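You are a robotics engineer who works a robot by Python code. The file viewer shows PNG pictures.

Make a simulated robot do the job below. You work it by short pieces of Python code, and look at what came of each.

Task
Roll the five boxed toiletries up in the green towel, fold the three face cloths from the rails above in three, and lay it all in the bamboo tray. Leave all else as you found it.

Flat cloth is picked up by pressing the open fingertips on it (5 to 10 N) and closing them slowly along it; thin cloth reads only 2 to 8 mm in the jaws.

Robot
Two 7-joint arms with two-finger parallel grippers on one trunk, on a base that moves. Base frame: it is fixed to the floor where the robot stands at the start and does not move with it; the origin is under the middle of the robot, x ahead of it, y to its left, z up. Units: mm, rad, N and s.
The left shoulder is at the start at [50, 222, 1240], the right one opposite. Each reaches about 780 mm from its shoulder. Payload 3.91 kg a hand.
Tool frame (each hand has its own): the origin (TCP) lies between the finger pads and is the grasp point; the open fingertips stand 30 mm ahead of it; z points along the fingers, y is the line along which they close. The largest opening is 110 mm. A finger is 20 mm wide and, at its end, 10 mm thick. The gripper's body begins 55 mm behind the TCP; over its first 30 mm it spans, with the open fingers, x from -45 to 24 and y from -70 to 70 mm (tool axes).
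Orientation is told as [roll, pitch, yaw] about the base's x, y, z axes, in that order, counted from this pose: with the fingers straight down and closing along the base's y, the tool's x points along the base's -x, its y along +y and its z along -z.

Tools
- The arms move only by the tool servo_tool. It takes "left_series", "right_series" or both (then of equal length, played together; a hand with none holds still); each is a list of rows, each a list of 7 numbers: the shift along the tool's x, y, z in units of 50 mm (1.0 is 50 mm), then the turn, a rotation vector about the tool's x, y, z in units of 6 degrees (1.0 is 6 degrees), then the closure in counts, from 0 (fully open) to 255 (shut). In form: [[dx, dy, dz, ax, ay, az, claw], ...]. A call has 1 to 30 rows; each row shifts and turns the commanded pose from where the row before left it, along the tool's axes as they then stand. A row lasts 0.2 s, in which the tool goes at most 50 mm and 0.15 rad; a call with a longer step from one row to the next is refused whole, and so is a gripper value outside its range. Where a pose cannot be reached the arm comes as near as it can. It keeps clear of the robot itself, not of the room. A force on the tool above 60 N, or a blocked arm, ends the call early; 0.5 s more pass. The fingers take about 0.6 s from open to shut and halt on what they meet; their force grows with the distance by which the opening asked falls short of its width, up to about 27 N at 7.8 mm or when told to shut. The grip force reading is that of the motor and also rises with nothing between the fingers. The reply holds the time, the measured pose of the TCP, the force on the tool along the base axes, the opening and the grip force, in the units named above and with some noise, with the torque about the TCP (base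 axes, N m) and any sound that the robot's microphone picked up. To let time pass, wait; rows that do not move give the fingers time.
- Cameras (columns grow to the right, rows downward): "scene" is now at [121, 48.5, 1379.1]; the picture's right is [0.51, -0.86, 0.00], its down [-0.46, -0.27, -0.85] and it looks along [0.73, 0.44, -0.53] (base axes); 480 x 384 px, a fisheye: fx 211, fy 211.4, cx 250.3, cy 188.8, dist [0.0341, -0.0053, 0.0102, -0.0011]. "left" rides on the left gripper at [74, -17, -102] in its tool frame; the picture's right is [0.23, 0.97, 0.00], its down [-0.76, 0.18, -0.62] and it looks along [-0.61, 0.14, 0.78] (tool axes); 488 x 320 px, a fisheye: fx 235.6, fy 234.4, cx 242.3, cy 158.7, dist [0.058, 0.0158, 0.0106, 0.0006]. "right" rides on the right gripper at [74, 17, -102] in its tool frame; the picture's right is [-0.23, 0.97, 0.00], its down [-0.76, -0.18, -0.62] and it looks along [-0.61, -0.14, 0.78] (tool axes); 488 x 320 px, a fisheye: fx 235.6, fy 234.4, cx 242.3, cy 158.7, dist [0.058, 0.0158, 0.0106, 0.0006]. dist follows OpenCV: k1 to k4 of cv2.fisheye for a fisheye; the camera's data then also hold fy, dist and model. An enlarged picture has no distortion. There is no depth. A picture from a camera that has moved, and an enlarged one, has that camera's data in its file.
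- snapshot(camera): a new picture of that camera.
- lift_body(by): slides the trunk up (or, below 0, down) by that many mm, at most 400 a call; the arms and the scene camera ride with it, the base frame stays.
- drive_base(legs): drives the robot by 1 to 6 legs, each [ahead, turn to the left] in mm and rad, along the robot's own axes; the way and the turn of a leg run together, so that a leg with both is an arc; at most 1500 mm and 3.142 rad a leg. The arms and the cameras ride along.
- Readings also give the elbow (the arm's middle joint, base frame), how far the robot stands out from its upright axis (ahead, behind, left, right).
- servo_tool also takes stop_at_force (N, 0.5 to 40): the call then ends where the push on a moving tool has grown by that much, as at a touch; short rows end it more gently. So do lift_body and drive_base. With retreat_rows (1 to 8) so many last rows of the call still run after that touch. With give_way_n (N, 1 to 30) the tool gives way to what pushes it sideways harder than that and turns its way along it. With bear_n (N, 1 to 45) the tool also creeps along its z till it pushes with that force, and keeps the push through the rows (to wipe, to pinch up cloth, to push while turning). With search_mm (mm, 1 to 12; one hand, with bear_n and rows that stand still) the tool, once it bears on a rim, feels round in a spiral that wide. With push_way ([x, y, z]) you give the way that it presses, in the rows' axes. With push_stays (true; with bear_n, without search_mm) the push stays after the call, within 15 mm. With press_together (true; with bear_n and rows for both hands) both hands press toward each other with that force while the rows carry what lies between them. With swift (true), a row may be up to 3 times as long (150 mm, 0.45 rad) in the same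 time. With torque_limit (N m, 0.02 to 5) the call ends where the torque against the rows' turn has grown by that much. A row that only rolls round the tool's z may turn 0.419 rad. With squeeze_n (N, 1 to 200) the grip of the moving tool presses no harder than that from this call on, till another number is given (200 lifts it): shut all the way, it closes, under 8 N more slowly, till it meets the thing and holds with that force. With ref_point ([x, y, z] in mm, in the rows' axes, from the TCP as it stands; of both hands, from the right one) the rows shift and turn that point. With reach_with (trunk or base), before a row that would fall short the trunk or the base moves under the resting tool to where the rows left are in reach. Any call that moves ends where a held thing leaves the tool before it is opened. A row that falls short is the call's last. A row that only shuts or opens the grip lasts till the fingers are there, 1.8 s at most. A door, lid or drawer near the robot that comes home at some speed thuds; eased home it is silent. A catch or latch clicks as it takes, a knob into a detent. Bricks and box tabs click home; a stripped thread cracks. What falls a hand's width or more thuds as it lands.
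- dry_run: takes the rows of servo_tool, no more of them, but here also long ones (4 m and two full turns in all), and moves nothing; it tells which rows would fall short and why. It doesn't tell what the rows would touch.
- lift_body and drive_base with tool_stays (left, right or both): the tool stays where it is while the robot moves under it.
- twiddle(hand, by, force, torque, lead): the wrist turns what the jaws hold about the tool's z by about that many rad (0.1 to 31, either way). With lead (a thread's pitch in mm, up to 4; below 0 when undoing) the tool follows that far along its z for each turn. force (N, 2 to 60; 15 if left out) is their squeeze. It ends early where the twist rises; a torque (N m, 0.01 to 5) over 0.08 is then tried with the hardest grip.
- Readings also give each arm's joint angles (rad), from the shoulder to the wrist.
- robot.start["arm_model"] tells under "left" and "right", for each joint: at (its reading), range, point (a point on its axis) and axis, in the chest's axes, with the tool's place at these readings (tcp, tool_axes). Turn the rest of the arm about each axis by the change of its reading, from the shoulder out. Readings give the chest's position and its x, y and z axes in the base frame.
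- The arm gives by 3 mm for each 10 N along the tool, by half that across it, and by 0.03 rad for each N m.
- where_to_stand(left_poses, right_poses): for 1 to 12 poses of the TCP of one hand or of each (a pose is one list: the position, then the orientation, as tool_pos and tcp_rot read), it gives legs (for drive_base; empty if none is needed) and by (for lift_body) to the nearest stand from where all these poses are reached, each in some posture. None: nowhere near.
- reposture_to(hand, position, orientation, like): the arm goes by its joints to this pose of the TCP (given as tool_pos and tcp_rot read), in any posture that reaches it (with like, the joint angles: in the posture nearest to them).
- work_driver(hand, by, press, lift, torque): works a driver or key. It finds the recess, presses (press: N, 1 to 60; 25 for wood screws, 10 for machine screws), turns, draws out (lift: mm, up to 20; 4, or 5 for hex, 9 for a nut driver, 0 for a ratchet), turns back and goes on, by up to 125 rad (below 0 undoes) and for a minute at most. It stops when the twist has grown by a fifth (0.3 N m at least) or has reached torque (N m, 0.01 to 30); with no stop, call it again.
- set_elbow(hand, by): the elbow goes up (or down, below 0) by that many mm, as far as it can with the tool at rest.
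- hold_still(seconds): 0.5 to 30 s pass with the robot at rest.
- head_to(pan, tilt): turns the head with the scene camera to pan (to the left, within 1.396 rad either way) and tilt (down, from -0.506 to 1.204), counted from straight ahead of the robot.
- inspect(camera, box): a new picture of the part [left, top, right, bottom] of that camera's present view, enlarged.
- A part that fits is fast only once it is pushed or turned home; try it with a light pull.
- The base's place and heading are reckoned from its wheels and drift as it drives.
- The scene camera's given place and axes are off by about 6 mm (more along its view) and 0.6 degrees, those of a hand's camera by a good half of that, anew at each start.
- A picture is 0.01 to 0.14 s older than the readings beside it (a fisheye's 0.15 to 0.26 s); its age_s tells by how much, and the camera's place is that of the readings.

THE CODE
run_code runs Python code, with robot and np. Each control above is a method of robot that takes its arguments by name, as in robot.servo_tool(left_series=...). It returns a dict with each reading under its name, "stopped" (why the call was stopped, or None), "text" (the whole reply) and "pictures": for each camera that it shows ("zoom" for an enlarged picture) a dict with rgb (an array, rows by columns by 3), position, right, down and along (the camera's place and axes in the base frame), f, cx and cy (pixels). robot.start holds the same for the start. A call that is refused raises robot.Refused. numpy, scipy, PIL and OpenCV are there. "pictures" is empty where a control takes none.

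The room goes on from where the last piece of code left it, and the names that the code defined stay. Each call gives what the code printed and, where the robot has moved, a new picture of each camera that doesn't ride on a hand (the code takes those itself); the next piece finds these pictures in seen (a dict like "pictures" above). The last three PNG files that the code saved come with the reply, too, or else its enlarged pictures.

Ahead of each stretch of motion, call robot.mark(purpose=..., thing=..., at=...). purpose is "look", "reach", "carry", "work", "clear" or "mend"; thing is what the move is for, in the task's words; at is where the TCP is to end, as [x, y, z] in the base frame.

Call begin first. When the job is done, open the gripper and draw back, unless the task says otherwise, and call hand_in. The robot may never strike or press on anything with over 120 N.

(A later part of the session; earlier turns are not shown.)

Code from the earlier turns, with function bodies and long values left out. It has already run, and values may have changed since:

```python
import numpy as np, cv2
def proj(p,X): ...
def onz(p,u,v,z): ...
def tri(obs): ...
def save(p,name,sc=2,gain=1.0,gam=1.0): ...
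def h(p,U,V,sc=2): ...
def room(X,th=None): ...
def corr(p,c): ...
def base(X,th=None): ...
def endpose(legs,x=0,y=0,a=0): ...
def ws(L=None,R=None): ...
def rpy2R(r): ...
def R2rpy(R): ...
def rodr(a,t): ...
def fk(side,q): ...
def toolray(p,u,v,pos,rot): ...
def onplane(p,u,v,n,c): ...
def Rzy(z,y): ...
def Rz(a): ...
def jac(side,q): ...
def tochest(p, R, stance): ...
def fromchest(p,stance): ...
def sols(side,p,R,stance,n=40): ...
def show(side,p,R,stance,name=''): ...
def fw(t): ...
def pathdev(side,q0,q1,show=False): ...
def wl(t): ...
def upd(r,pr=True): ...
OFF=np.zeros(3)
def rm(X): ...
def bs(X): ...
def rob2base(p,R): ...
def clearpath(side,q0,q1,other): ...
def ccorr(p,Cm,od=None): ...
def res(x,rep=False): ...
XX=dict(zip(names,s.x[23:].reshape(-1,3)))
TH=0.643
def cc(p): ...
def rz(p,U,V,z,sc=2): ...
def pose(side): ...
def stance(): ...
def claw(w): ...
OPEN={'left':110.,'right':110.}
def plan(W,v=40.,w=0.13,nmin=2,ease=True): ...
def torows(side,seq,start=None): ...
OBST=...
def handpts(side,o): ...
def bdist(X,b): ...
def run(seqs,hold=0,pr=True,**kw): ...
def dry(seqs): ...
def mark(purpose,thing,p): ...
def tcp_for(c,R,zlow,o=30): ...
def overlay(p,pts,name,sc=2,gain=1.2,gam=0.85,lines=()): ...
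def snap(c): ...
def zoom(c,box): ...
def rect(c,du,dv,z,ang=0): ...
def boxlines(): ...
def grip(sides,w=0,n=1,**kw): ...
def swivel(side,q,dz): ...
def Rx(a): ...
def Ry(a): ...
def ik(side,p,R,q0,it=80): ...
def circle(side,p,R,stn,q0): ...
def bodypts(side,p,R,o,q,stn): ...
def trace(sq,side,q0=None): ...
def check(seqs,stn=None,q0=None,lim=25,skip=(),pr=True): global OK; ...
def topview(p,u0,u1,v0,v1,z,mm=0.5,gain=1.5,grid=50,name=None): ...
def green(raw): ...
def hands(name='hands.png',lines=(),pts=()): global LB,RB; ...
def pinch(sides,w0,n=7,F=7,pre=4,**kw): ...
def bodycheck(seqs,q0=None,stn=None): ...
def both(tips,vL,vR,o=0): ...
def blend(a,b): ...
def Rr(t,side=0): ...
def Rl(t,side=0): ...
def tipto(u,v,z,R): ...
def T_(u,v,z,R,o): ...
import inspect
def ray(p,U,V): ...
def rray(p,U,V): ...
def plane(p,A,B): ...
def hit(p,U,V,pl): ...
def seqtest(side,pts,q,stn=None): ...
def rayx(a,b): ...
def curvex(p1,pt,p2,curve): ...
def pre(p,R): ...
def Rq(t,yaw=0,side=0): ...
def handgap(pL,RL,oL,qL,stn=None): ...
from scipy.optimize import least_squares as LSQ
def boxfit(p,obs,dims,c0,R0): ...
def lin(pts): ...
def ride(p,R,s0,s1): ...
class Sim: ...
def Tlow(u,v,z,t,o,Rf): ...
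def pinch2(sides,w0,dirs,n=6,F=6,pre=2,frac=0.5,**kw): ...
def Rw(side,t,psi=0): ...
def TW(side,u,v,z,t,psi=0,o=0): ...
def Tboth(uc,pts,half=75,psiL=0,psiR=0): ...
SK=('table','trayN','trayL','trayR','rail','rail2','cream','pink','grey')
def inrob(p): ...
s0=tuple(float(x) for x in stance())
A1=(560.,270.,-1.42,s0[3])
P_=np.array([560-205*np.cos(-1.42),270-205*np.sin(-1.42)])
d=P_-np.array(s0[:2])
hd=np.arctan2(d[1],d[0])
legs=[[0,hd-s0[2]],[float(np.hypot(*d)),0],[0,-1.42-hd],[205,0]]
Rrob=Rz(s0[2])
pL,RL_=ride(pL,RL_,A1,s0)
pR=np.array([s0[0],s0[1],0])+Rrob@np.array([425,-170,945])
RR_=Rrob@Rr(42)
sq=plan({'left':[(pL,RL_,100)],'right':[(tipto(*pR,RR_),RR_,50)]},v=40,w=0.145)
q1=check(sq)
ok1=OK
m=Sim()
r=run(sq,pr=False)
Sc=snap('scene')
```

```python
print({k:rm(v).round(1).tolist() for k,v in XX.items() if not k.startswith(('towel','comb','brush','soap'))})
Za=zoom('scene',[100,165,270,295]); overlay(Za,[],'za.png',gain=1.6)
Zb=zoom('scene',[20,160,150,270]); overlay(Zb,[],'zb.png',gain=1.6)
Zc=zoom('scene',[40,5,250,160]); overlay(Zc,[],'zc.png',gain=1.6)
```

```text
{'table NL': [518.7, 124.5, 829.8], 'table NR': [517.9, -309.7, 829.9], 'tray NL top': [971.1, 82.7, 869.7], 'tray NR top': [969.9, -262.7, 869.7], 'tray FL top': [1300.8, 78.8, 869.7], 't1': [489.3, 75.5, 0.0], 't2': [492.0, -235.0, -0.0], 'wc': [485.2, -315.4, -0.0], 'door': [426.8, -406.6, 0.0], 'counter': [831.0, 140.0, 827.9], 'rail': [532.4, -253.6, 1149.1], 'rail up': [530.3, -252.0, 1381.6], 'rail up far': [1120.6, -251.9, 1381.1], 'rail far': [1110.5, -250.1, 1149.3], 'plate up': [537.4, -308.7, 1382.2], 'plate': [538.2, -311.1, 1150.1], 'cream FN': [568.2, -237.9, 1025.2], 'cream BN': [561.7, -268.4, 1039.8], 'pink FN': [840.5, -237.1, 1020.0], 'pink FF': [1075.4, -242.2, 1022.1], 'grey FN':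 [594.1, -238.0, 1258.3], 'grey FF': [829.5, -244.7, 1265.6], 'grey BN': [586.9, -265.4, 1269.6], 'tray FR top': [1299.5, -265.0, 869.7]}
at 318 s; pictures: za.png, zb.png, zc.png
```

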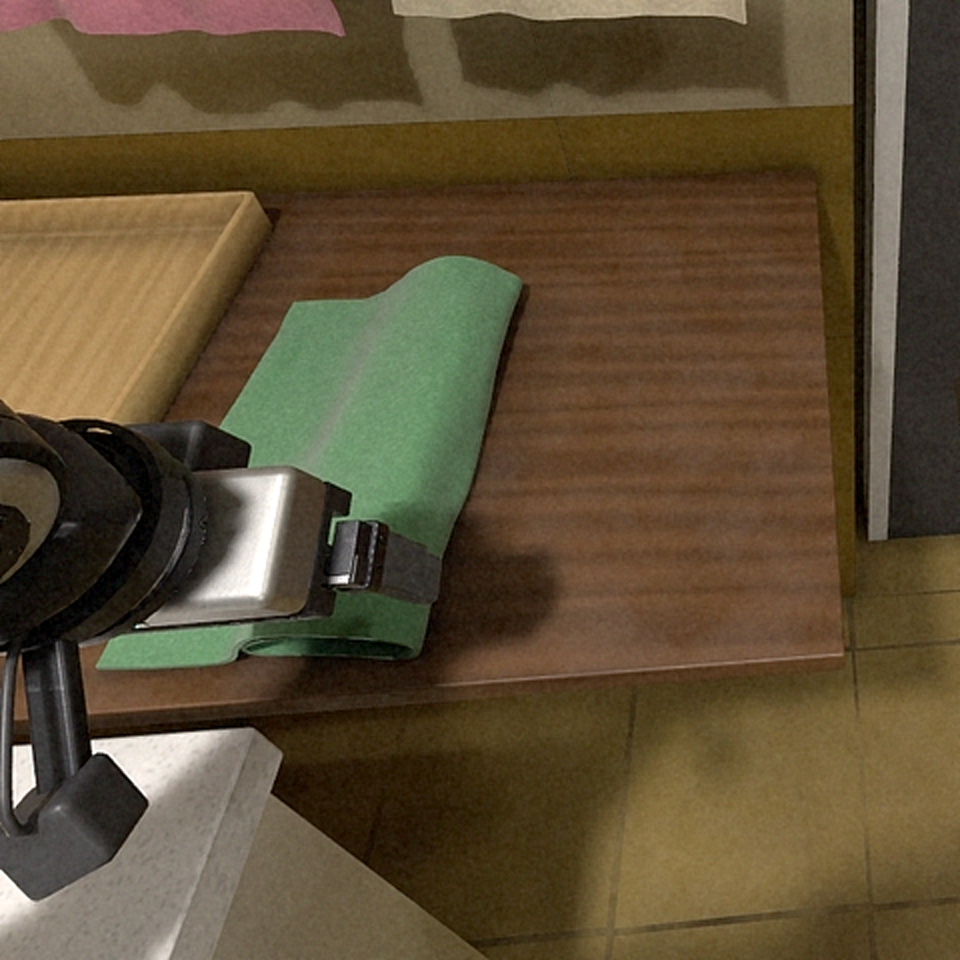

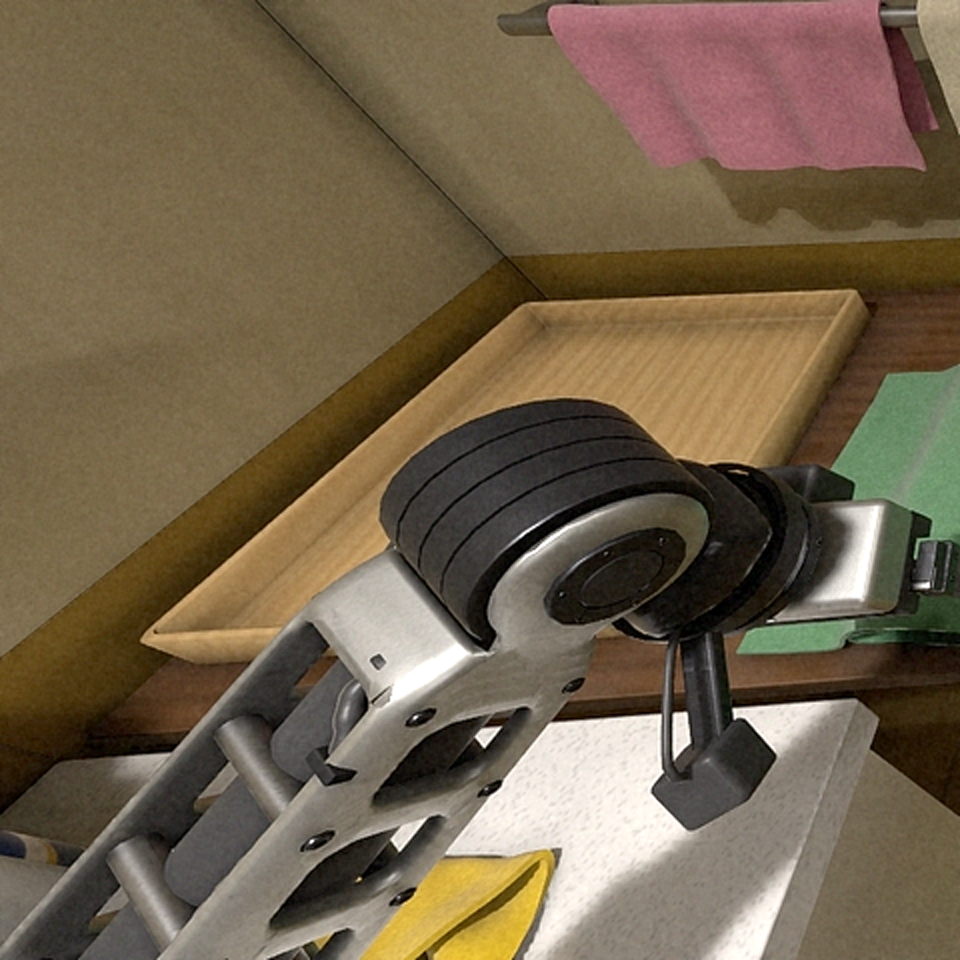

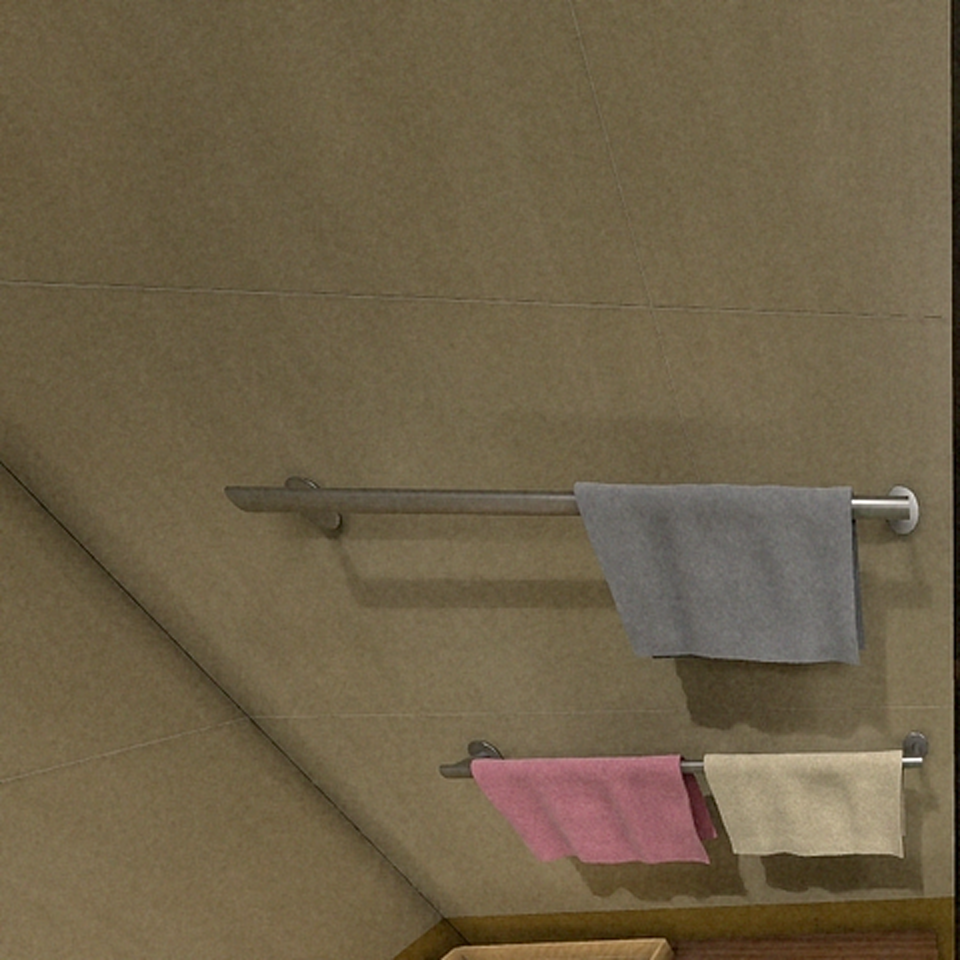

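```python
LM={k:rm(v).copy() for k,v in XX.items()}
def reloc(obs,apply=False):
    global TH,OFF
    rs=[(LM[k],rray(p,U,V)) for k,p,U,V in obs]; c=np.array(list(stance()[:2])+[0])
    def f(x):
        o=[]
        for X,(a,d) in rs:
            a2=c+Rz(x[2])@(a-c)+np.array([x[0],x[1],0]); d2=Rz(x[2])@d; e=X-a2; o+=list(e-(e@d2)*d2)
        return np.array(o)
    r=LSQ(f,[0,0,0],x_scale=[1,1,.002]); print('shift',r.x[:2].round(1),'turn',round(r.x[2],4),'res',{o[0]:round(float(n),1) for o,n in zip(obs,np.linalg.norm(r.fun.reshape(-1,3),axis=1))},'before',np.linalg.norm(f([0,0,0]).reshape(-1,3),axis=1).round(1))
    if apply:
        cb=bs(c); TH-=r.x[2]; OFF=np.zeros(3); OFF=c+np.array([r.x[0],r.x[1],0])-rm(cb); print('stance',np.round(stance(),3))
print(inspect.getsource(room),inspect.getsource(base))
obs=[('table NL',Za,843,655),('table NR',Za,816,179),('tray NR top',Za,252,191),('counter',Za,254,728),('tray FR top',Zb,523,302),('tray FL top',Zb,140,641),('tray NR top',Zb,854,289),('rail',Zc,922,762),('rail up',Zc,909,508),('pink FN',Zb,926,170),('cream FN',Za,746,24)]
reloc(obs)
```

```text
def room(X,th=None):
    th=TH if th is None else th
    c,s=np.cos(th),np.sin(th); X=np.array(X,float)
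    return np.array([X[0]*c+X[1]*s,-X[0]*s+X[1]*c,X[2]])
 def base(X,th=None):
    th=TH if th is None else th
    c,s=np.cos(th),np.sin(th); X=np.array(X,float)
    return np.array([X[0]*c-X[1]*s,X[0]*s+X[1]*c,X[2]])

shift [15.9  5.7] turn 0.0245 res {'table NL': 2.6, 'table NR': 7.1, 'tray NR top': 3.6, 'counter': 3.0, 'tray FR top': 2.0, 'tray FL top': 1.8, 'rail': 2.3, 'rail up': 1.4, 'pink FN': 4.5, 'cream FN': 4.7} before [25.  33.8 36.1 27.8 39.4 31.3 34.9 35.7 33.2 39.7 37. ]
at 318 s; pictures: none, as the robot has not moved
```

```python
reloc(obs,True)
Zd=zoom('scene',[105,245,175,290]); overlay(Zd,[],'zd.png',gain=2.2,gam=0.7)
LB=snap('left'); overlay(LB,[],'l.png',gain=1.4)
Z2=zoom('left',[200,90,400,230]); overlay(Z2,[],'z2.png',gain=1.6)
```

```text
shift [15.9  5.7] turn 0.0245 res {'table NL': 2.6, 'table NR': 7.1, 'tray NR top': 3.6, 'counter': 3.0, 'tray FR top': 2.0, 'tray FL top': 1.8, 'rail': 2.3, 'rail up': 1.4, 'pink FN': 4.5, 'cream FN': 4.7} before [25.  33.8 36.1 27.8 39.4 31.3 34.9 35.7 33.2 39.7 37. ]
stance [ 526.69  473.04   -1.41 1239.  ]
at 318 s; pictures: zd.png, l.png, z2.png
```

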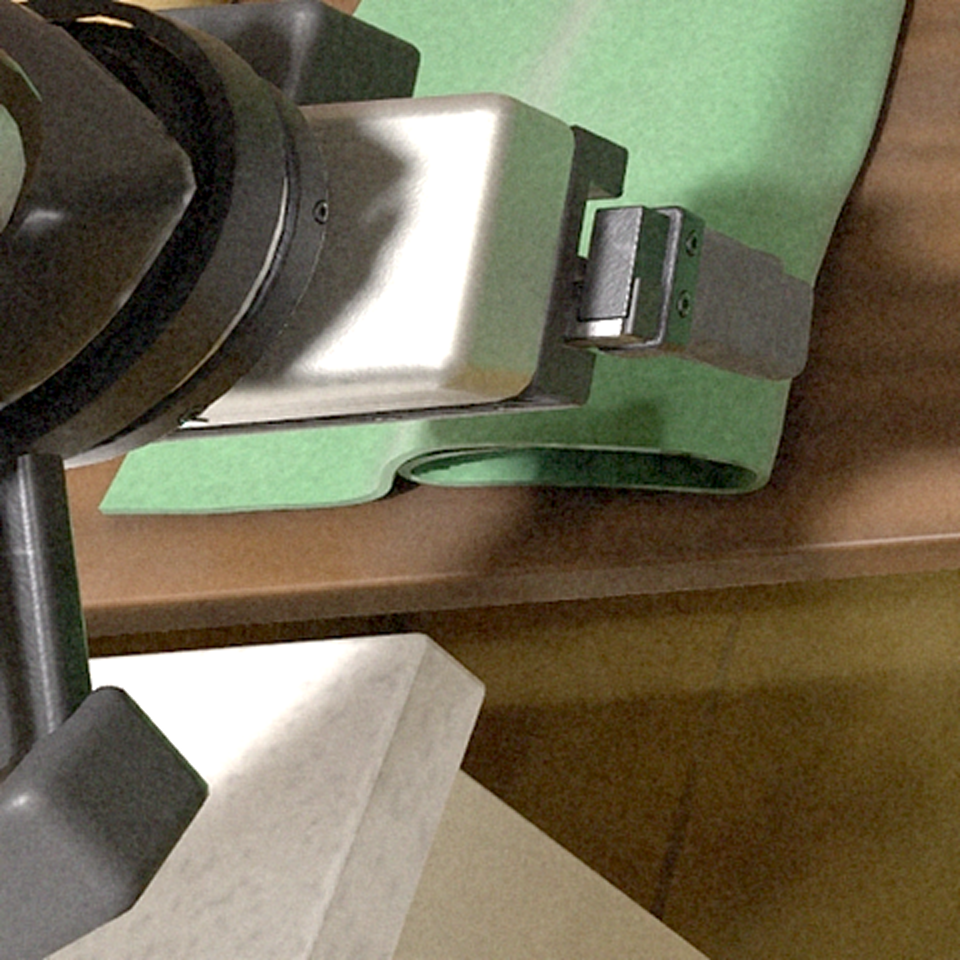

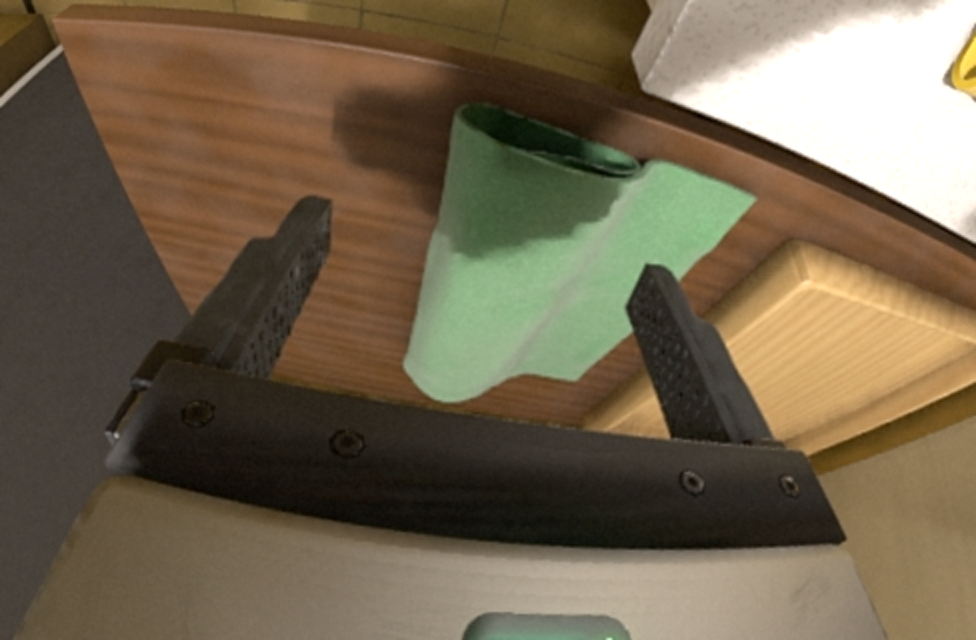

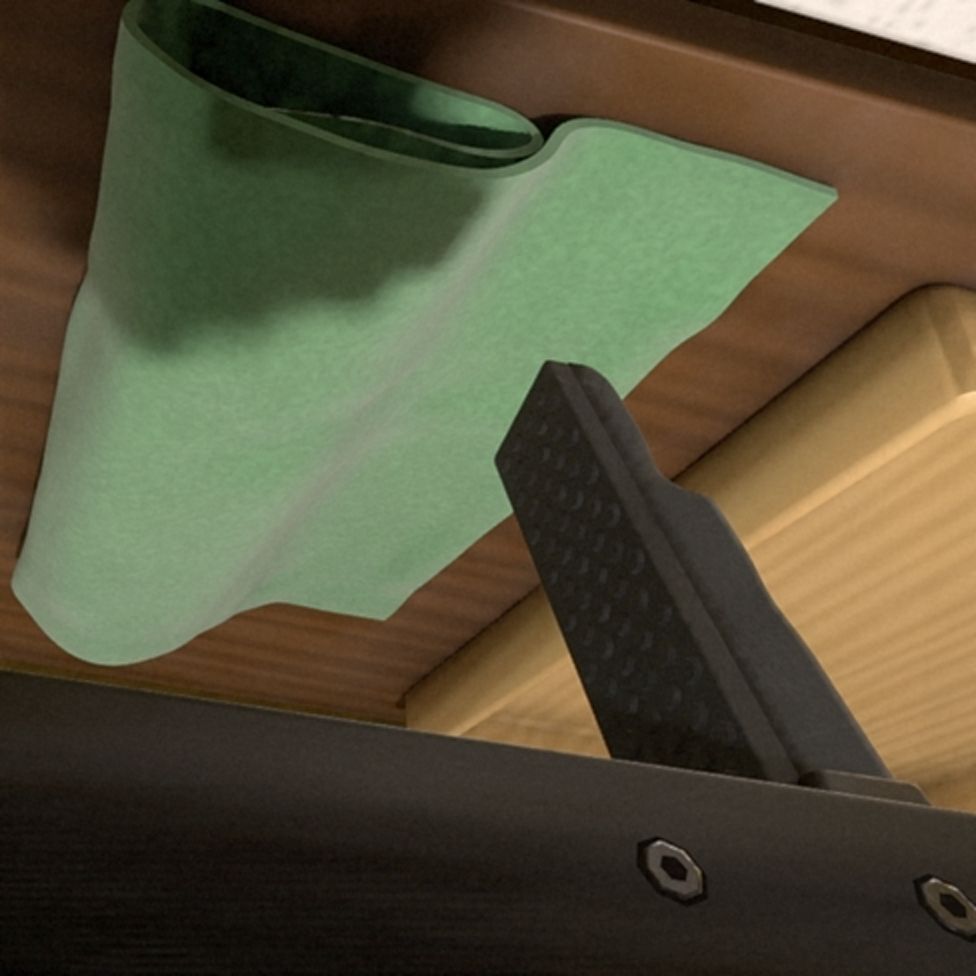

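```python
Za=zoom('scene',[100,165,270,295]); 
print('hump',rayx(rray(Za,455,256),rray(Z2,110,665)),rz(Za,455,256,880),rz(Z2,110,665,880))
print('right near corner',rayx(rray(Za,522,281),rray(Z2,14,585)),'tail right',rayx(rray(Za,295,302),rray(Z2,385,619)),'tail left',rayx(rray(Zd,99,510),rray(Z2,837,197)))
print('left end near',rayx(rray(Zd,768,478),rray(Z2,122,22)),'far',rayx(rray(Zd,398,472),rray(Z2,543,140)),'inner edge',rz(Z2,265,108,850))
print('near sil',[rz(Za,U,V,842) for U,V in [(505,335),(490,410),(470,495),(450,535)]])
```

```text
hump (array([ 791.67, -171.9 ,  876.76]), np.float64(6.046023939508448)) [ 786.52 -166.13  880.  ] [ 793.66 -168.51  880.  ]
right near corner (array([ 746.9 , -168.03,  850.17]), np.float64(2.2833438035879094)) tail right (array([ 920.14, -171.93,  834.56]), np.float64(0.5291932297021619)) tail left (array([919.9 , 105.08, 842.9 ]), np.float64(0.39561306461571283))
left end near (array([747.  , 110.98, 851.38]), np.float64(4.146229411908007)) far (array([846.17, 101.13, 844.05]), np.float64(0.16441147497152672)) inner edge [781.85  96.03 850.  ]
near sil [array([ 750.91, -120.45,  842.  ]), array([747.12, -53.36, 842.  ]), array([745.29,  11.72, 842.  ]), array([750.85,  38.61, 842.  ])]
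at 318 s; pictures: 617_zoom.png
```

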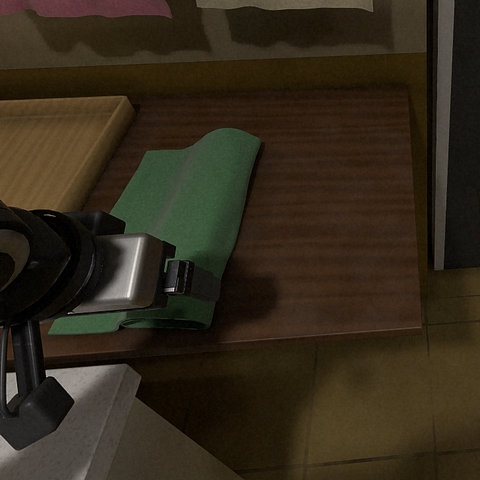

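```python
st=tuple(float(x) for x in stance()); A1=(st[0]+205*np.cos(st[2]),st[1]+205*np.sin(st[2]),st[2],st[3])
m=Sim().base(A1); print(A1,{k:v[0].round() for k,v in m.P.items()})
m.go({'left':[T_(792,-40,895,Rl(0,-6),110),T_(792,-35,837,Rl(0),110)]},skip=SK)
m.go({'left':[T_(800,-45,900,Rl(0),70),T_(880,-60,955,Rz(-0.4)@Rl(0),70),T_(1040,-40,965,Rz(-1.2)@Rl(0),70),T_(1139,-30,955,Rq(0),70)]},skip=SK[:1])
m.go({'left':[T_(1139,-40,918,Rq(0),70),T_(1139,-110,875,Rq(0,0,-6),70),T_(1139,-175,850,Rq(0,0,-10),70)]},skip=SK[:1])
mark('reach','rolled green towel',tipto(790,-35,837,Rl(0)))
upd(robot.drive_base(legs=[[205,0]])); print(stance())
LB=snap('left'); overlay(LB,[],'l.png',gain=1.4)
```

```text
(np.float64(560.4282535312051), np.float64(270.83399204635776), -1.4054826143902446, 1239.0) {'left': array([801., -70., 968.]), 'right': array([ 460., -156.,  967.])}
left rows 4 ikerr 0.0 margin 0.1 J 6 q [0.3, 0.6, -0.69, 2.02, 0.68, -1.81, 0.67] elbow [ 958.  195. 1003.]
     {}
left rows 18 ikerr 0.0 margin 0.1 J 6 q [0.52, 1.34, -0.52, 1.48, 1.37, -1.57, -1.71] elbow [1080.  253. 1181.]
     {}
left rows 8 ikerr 0.0001 margin 0.47 J 6 q [0.84, 0.8, -0.65, 0.79, 1.06, -1.3, -1.96] elbow [1019.  122. 1108.]
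     {}
t=319.9 stopped=None base=[270.0, 535.7, -0.784] chest z=1239.0
left: p=[799.76 -66.66 967.6 ] z=[0.0, -0.34, -0.94] y=[1.0, 0.01, -0.0] F=[-0.01  1.36 -1.1 ] open=100.7 gf=0.0 elbow=[ 969.  191. 1014.]
     q=[0.35, 0.63, -0.55, 2.28, 0.6, -1.84, 0.7]
right: p=[ 459.19 -152.01  967.4 ] z=[0.11, -0.66, -0.74] y=[-0.12, 0.73, -0.67] F=[-0.01  0.5  -2.8 ] open=48.3 gf=0.0 elbow=[273. 152. 953.]
     q=[0.02, 0.3, -0.39, 2.33, -0.04, -1.57, -1.08]
  | stops so far: 1
(np.float64(560.2438077156775), np.float64(274.7564307552299), np.float64(-1.4024826143902447), np.float64(1239.0))
at 320 s; pictures: scene, l.png
```

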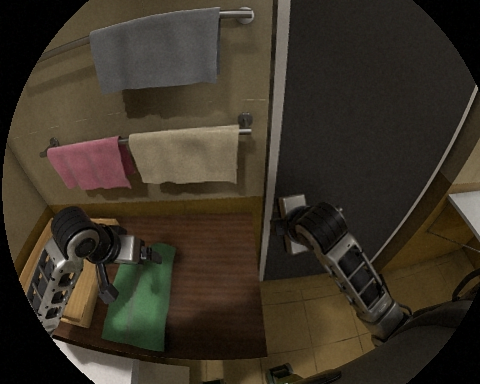

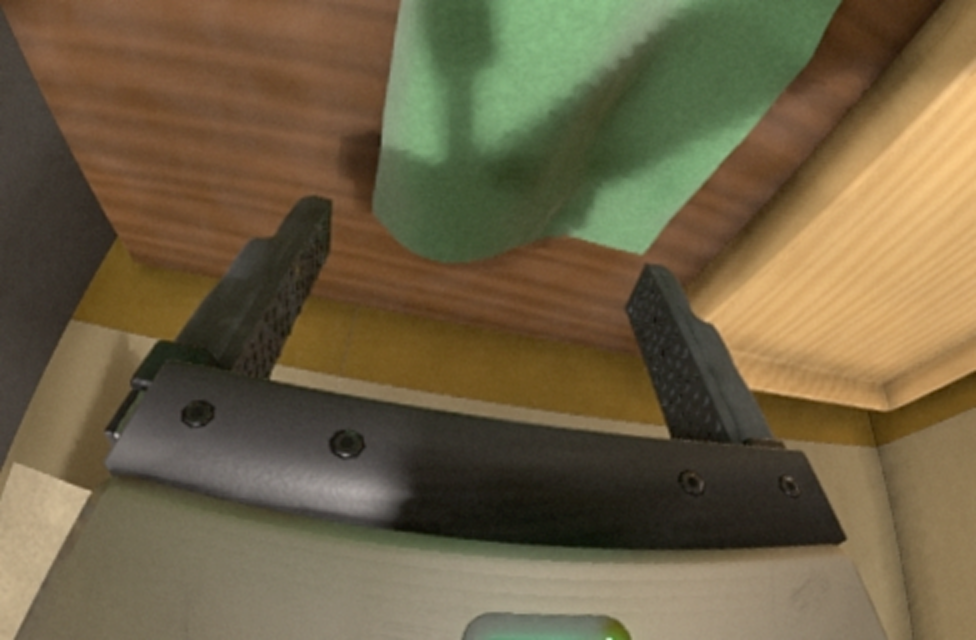

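```python
import inspect as _i, time
print(OBST); print(SK); print(LM)
SC=snap('scene'); overlay(SC,[],'scene.png'); hands()
```

```text
{'wall': ([485, -900, 0], [1400, -313, 2500]), 'door': ([-500, -900, 0], [430, -402, 2500]), 'table': ([518, -313, 800], [1330, 124, 830]), 'cream': ([562, -272, 1020], [820, -236, 1163]), 'pink': ([838, -272, 1018], [1095, -236, 1163]), 'grey': ([586, -272, 1256], [845, -236, 1396]), 'rail': ([530, -313, 1138], [1120, -243, 1160]), 'rail2': ([530, -313, 1371], [1120, -243, 1392]), 'counter': ([830, 139, 0], [1330, 2000, 829]), 'trayN': ([970, -264, 830], [979, 82, 870]), 'trayL': ([970, 73, 830], [1301, 82, 870]), 'trayR': ([970, -264, 830], [1301, -255, 870]), 'bottle': ([1180, 130, 828], [1300, 260, 1100]), 'yellow': ([930, 170, 828], [1100, 380, 890])}
('table', 'trayN', 'trayL', 'trayR', 'rail', 'rail2', 'cream', 'pink', 'grey')
{'towel NL': array([531.08, 111.27, 833.01]), 'towel NR': array([ 529.59, -169.7 ,  833.09]), 'towel FL': array([933.23, 103.82, 832.91]), 'towel FR': array([ 933.15, -179.15,  832.87]), 'table NL': array([518.71, 124.54, 829.83]), 'table NR': array([ 517.91, -309.73,  829.86]), 'tray NL top': array([971.1 ,  82.75, 869.67]), 'tray NR top': array([ 969.91, -262.73,  869.66]), 'tray FL top': array([1300.8 ,   78.8 ,  869.71]), 'comb NR': array([ 554.06, -273.03,  841.49]), 'comb FR': array([ 693.5 , -274.35,  842.41]), 'brush NR': array([ 539.96, -225.03,  844.06]), 'soap FL': array([ 946.55, -218.84,  844.72]), 't1': array([489.34,  75.48,   0.01]), 't2': array([ 491.99, -234.99,   -0.01]), 'wc': array([ 485.22, -315.41,   -0.02]), 'door': array([ 426.8 , -406.63,    0.01]), 'counter': array([830.97, 139.99, 827.94]), 'rail': array([ 532.35, -253.59, 1149.07]), 'rail up': array([ 530.32, -251.97, 1381.58]),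 'rail up far': array([1120.55, -251.91, 1381.12]), 'rail far': array([1110.48, -250.12, 1149.26]), 'plate up': array([ 537.36, -308.66, 1382.18]), 'plate': array([ 538.2 , -311.12, 1150.15]), 'cream FN': array([ 568.17, -237.94, 1025.23]), 'cream BN': array([ 561.67, -268.4 , 1039.84]), 'pink FN': array([ 840.53, -237.06, 1019.98]), 'pink FF': array([1075.36, -242.18, 1022.07]), 'grey FN': array([ 594.08, -238.  , 1258.31]), 'grey FF': array([ 829.53, -244.7 , 1265.57]), 'grey BN': array([ 586.91, -265.36, 1269.55]), 'tray FR top': array([1299.53, -265.04,  869.7 ]), 'brush NL': array([ 539.61, -203.77,  845.35]), 'brush FL': array([ 705.44, -199.97,  849.88]), 'brush FR': array([ 706.47, -220.56,  849.27])}
at 320 s; pictures: scene.png, hands.png
```

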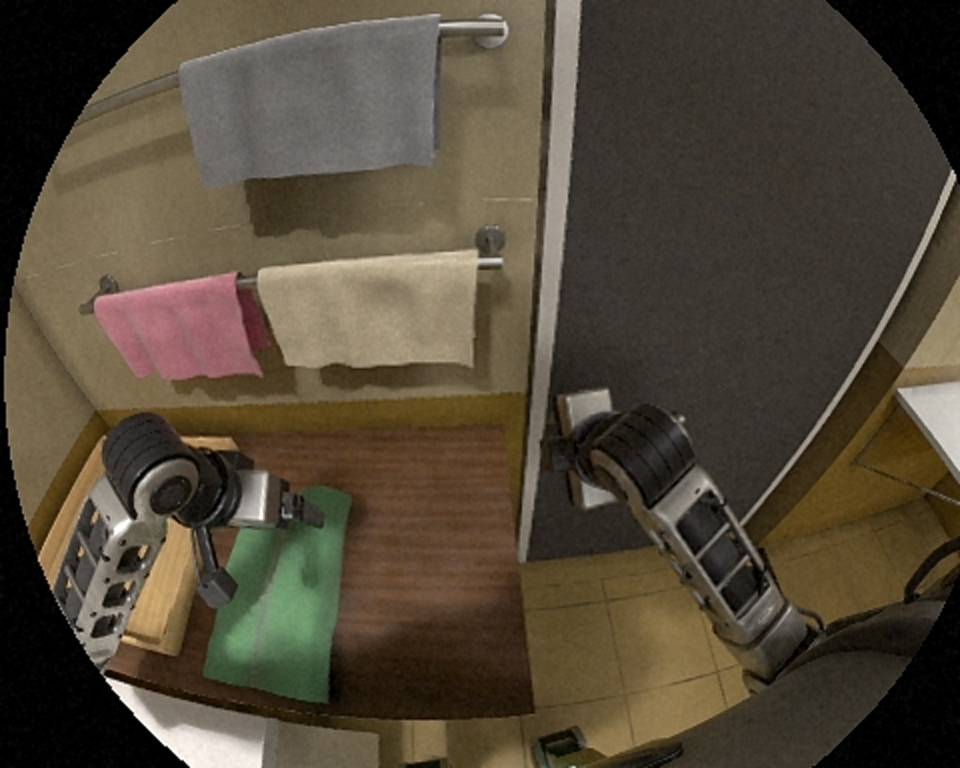

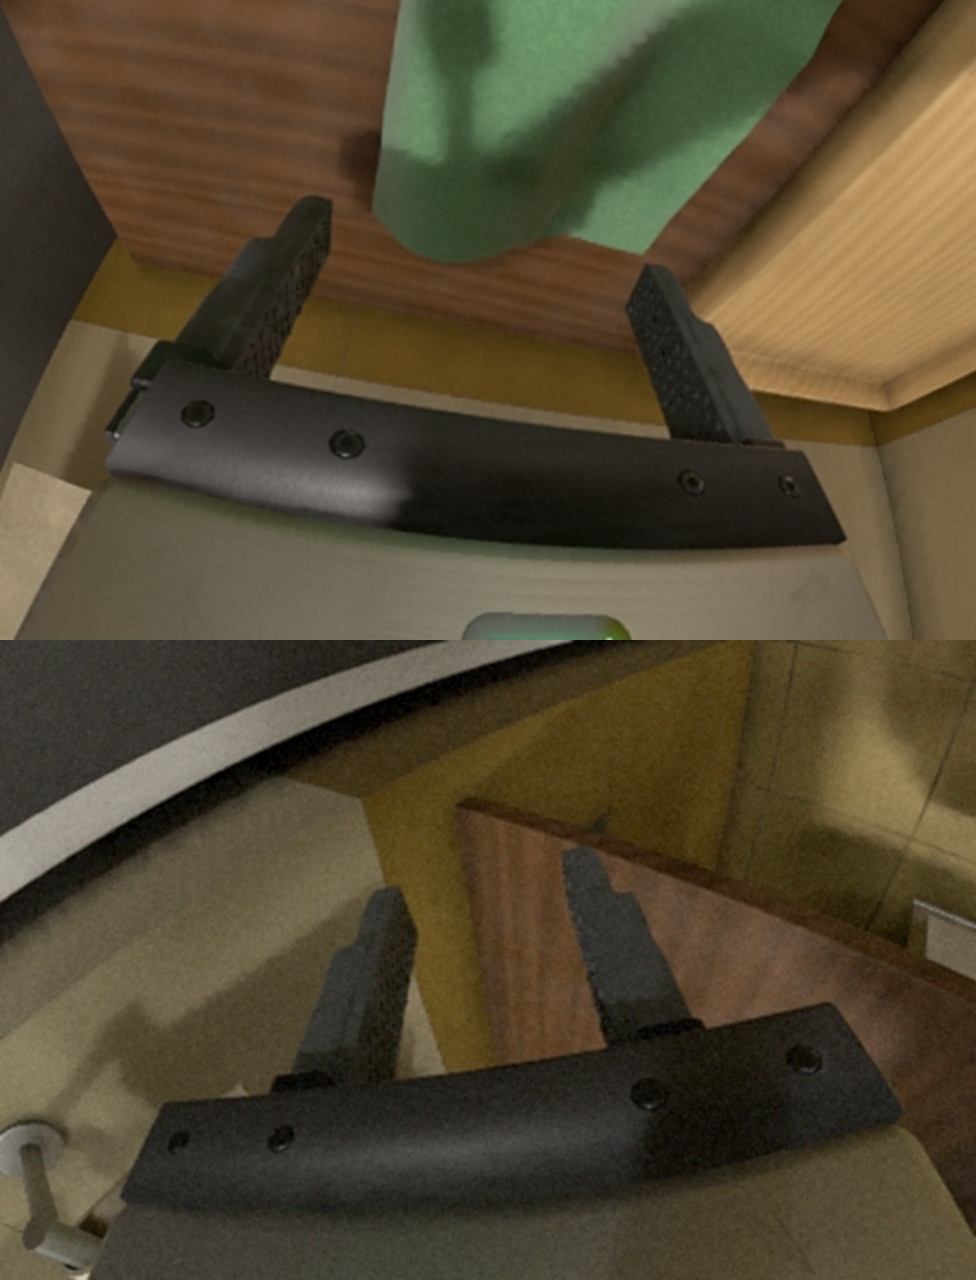

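```python
Z=zoom('scene',[70,220,230,370]); overlay(Z,[(746,-35,833),(846,-35,833),(920,-35,833),(792,-35,880),(746,108,833),(746,-170,833)],'z.png',sc=2,gain=1.5)
topview(LB,700,1000,-260,140,860,mm=0.5,name='tv.png')
print(stance(), pose('left'), OPEN)
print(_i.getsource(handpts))
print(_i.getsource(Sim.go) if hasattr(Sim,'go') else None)
```

```text
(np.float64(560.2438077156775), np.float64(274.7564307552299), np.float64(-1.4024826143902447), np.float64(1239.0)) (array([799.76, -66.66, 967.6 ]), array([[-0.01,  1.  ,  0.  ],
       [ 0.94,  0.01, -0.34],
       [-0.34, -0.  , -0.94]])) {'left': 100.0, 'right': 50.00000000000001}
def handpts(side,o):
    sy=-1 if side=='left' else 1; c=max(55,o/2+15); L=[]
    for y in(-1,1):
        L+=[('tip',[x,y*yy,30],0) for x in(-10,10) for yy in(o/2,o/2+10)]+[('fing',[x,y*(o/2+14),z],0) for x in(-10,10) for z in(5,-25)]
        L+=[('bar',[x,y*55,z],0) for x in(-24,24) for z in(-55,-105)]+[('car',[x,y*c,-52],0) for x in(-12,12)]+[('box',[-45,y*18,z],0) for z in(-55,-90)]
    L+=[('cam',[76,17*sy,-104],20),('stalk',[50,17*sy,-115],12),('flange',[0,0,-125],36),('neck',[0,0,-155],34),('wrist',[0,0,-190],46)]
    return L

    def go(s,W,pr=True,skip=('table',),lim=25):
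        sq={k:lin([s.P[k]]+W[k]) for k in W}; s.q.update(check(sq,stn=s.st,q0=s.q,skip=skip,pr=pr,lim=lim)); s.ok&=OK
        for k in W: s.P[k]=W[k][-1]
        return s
at 320 s; pictures: z.png, tv.png
```

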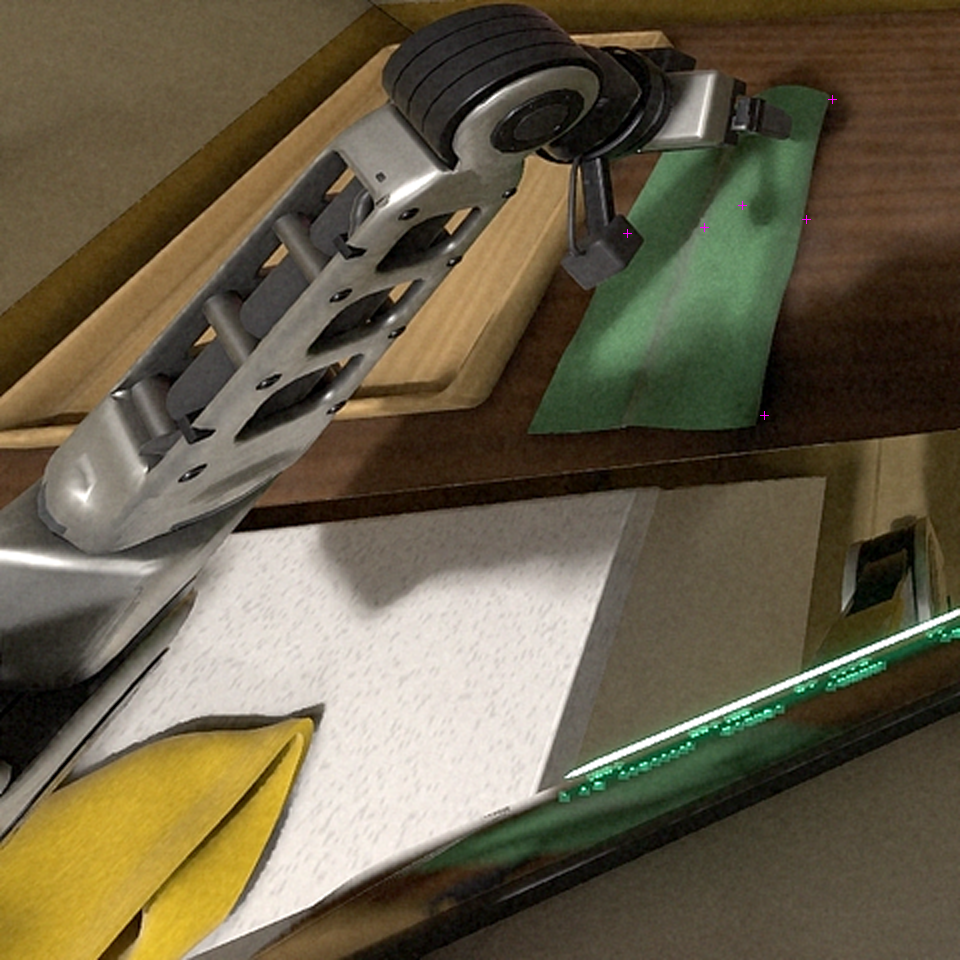

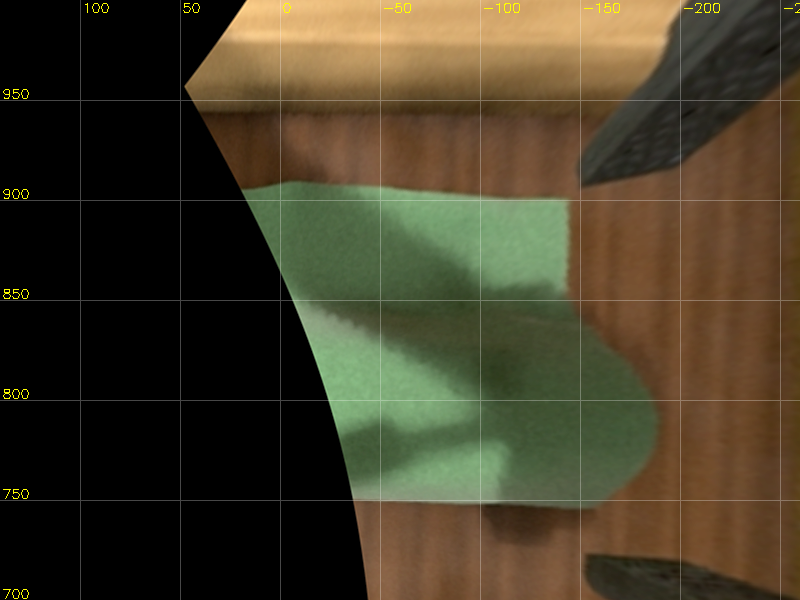

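```python
sq=plan({'left':[T_(792,-45,905,Rl(0,-6),110),T_(792,-35,870,Rl(0,-2),110),T_(792,-35,837,Rl(0),110)]})
qq=check(sq); trace(sq,'left'); dry(sq)
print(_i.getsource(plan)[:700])
```

```text
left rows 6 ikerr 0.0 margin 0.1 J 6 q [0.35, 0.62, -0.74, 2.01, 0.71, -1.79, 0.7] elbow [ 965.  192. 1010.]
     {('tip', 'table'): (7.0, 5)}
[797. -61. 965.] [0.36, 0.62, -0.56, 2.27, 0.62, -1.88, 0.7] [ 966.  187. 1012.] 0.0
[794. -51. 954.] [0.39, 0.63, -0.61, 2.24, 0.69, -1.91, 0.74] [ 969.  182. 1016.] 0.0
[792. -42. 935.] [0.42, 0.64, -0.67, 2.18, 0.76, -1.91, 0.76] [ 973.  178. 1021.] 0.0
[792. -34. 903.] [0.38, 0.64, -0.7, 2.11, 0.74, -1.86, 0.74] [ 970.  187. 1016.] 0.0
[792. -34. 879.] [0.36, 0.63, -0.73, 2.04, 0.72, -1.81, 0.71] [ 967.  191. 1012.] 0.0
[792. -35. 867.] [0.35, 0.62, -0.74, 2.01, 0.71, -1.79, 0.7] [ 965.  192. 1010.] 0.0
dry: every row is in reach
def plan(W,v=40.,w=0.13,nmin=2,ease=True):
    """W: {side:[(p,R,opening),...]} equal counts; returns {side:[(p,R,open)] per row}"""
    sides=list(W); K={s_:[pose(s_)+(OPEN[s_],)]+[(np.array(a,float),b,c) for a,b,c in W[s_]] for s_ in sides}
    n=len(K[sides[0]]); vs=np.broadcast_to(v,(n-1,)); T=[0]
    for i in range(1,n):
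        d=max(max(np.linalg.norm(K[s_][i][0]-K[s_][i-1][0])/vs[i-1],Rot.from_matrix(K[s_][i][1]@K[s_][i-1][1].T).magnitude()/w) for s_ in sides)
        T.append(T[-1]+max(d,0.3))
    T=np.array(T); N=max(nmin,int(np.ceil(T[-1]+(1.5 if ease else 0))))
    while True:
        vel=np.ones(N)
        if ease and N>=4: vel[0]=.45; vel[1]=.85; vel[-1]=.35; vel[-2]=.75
at 320 s; pictures: scene
```

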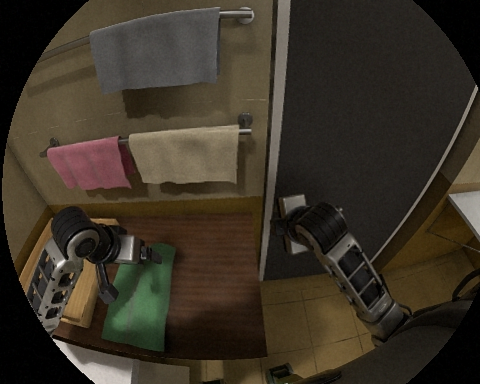

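```python
mark('reach','rolled green towel',sq['left'][-1][0]); r=run(sq,hold=1); time.sleep(0.3); hands(); Z=zoom('scene',[70,220,230,370]); overlay(Z,[],'z.png',sc=2,gain=1.5)
```

```text
t=322.2 stopped=None base=[270.5, 535.3, -0.784] chest z=1238.9
left: p=[791.59 -34.33 867.6 ] z=[0.0, -0.01, -1.0] y=[1.0, -0.0, 0.0] F=[-0.27  1.17  1.  ] open=109.9 gf=0.0 elbow=[ 981.  181. 1027.]
     q=[0.43, 0.69, -0.85, 2.02, 0.77, -1.73, 0.77]
right: p=[ 459.2 -152.5  967.4] z=[0.11, -0.66, -0.74] y=[-0.12, 0.73, -0.67] F=[ 0.25  1.05 -2.  ] open=48.3 gf=0.0 elbow=[273. 151. 953.]
     q=[0.02, 0.3, -0.39, 2.33, -0.04, -1.57, -1.08]
  | left joints allow a turn about the tool's z of: [4.014, -2.618] | stops so far: 1
   err {'left': [-0.4, 0.7, 0.6]}
at 322 s; pictures: scene, hands.png, z.png
```

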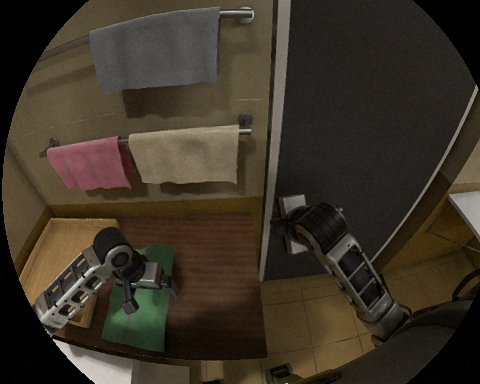

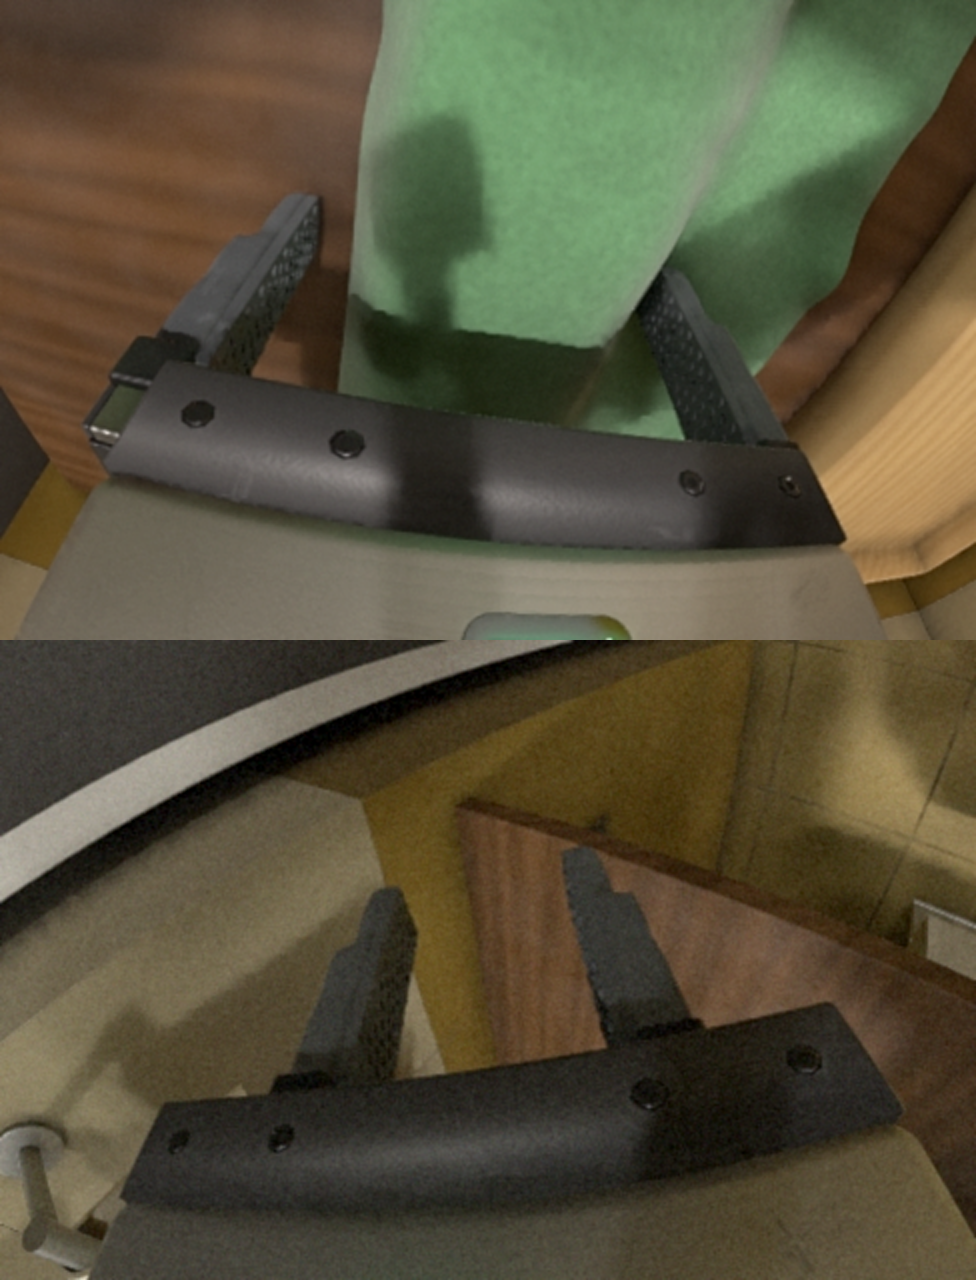

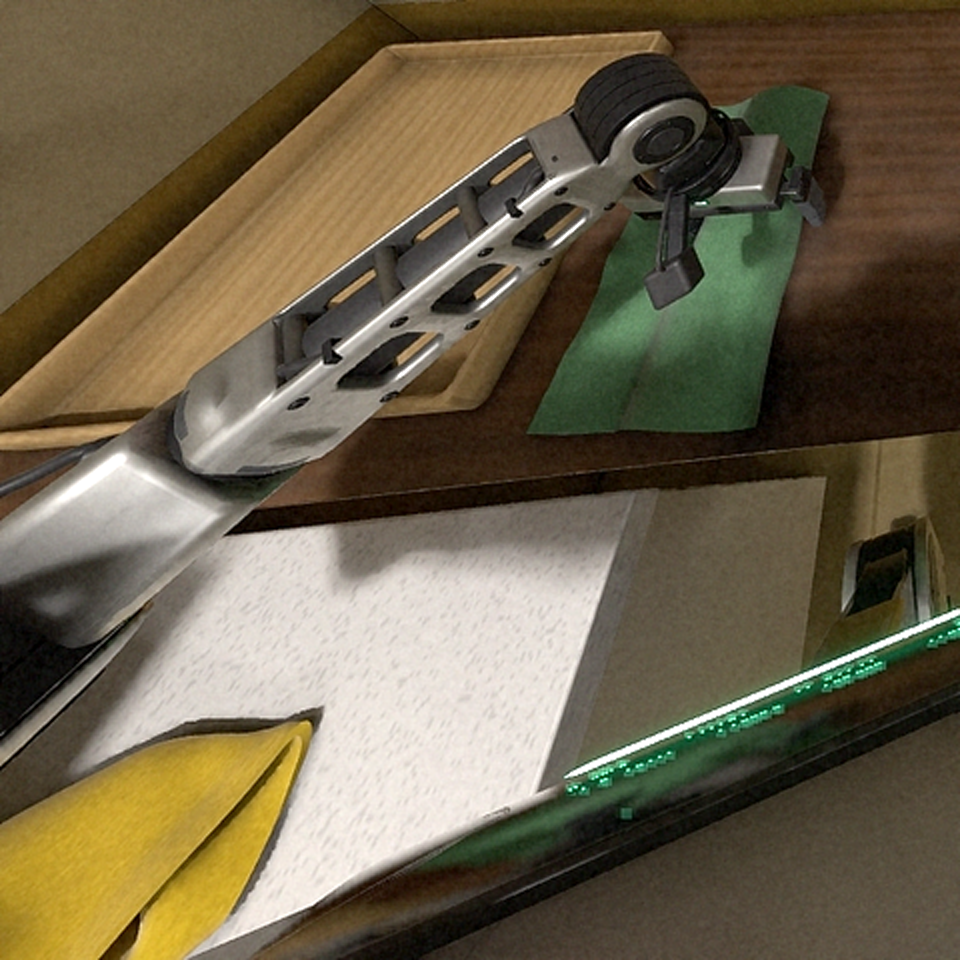

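```python
mark('reach','rolled green towel',tipto(786.5,-35,837,Rl(0)))
rows=[[0,-5.2/4/50,0,0,0,0,claw(w)] for w in (100,90,80,70)]+[[0,0,0,0,0,0,255]]*3
r=robot.servo_tool(left_series=rows,squeeze_n=15); OPEN['left']=0; upd(r); time.sleep(0.3); hands(); Z=zoom('scene',[70,220,230,370]); overlay(Z,[],'z.png',sc=2,gain=1.5)
```

```text
t=326.1 stopped=None base=[270.5, 535.3, -0.784] chest z=1238.9
left: p=[786.33 -34.64 868.3 ] z=[-0.0, -0.0, -1.0] y=[1.0, -0.0, -0.0] F=[0.76 1.42 0.3 ] open=51.6 gf=15.3 elbow=[ 979.  179. 1025.]
     q=[0.43, 0.68, -0.86, 2.02, 0.77, -1.74, 0.78]
right: p=[ 459.12 -152.45  967.4 ] z=[0.11, -0.66, -0.74] y=[-0.12, 0.73, -0.67] F=[ 0.28  0.91 -1.8 ] open=48.3 gf=0.1 elbow=[273. 151. 953.]
     q=[0.02, 0.3, -0.39, 2.33, -0.04, -1.57, -1.08]
  | left joints allow a turn about the tool's z of: [4.014, -2.618] | stops so far: 1
at 326 s; pictures: scene, hands.png, z.png
```

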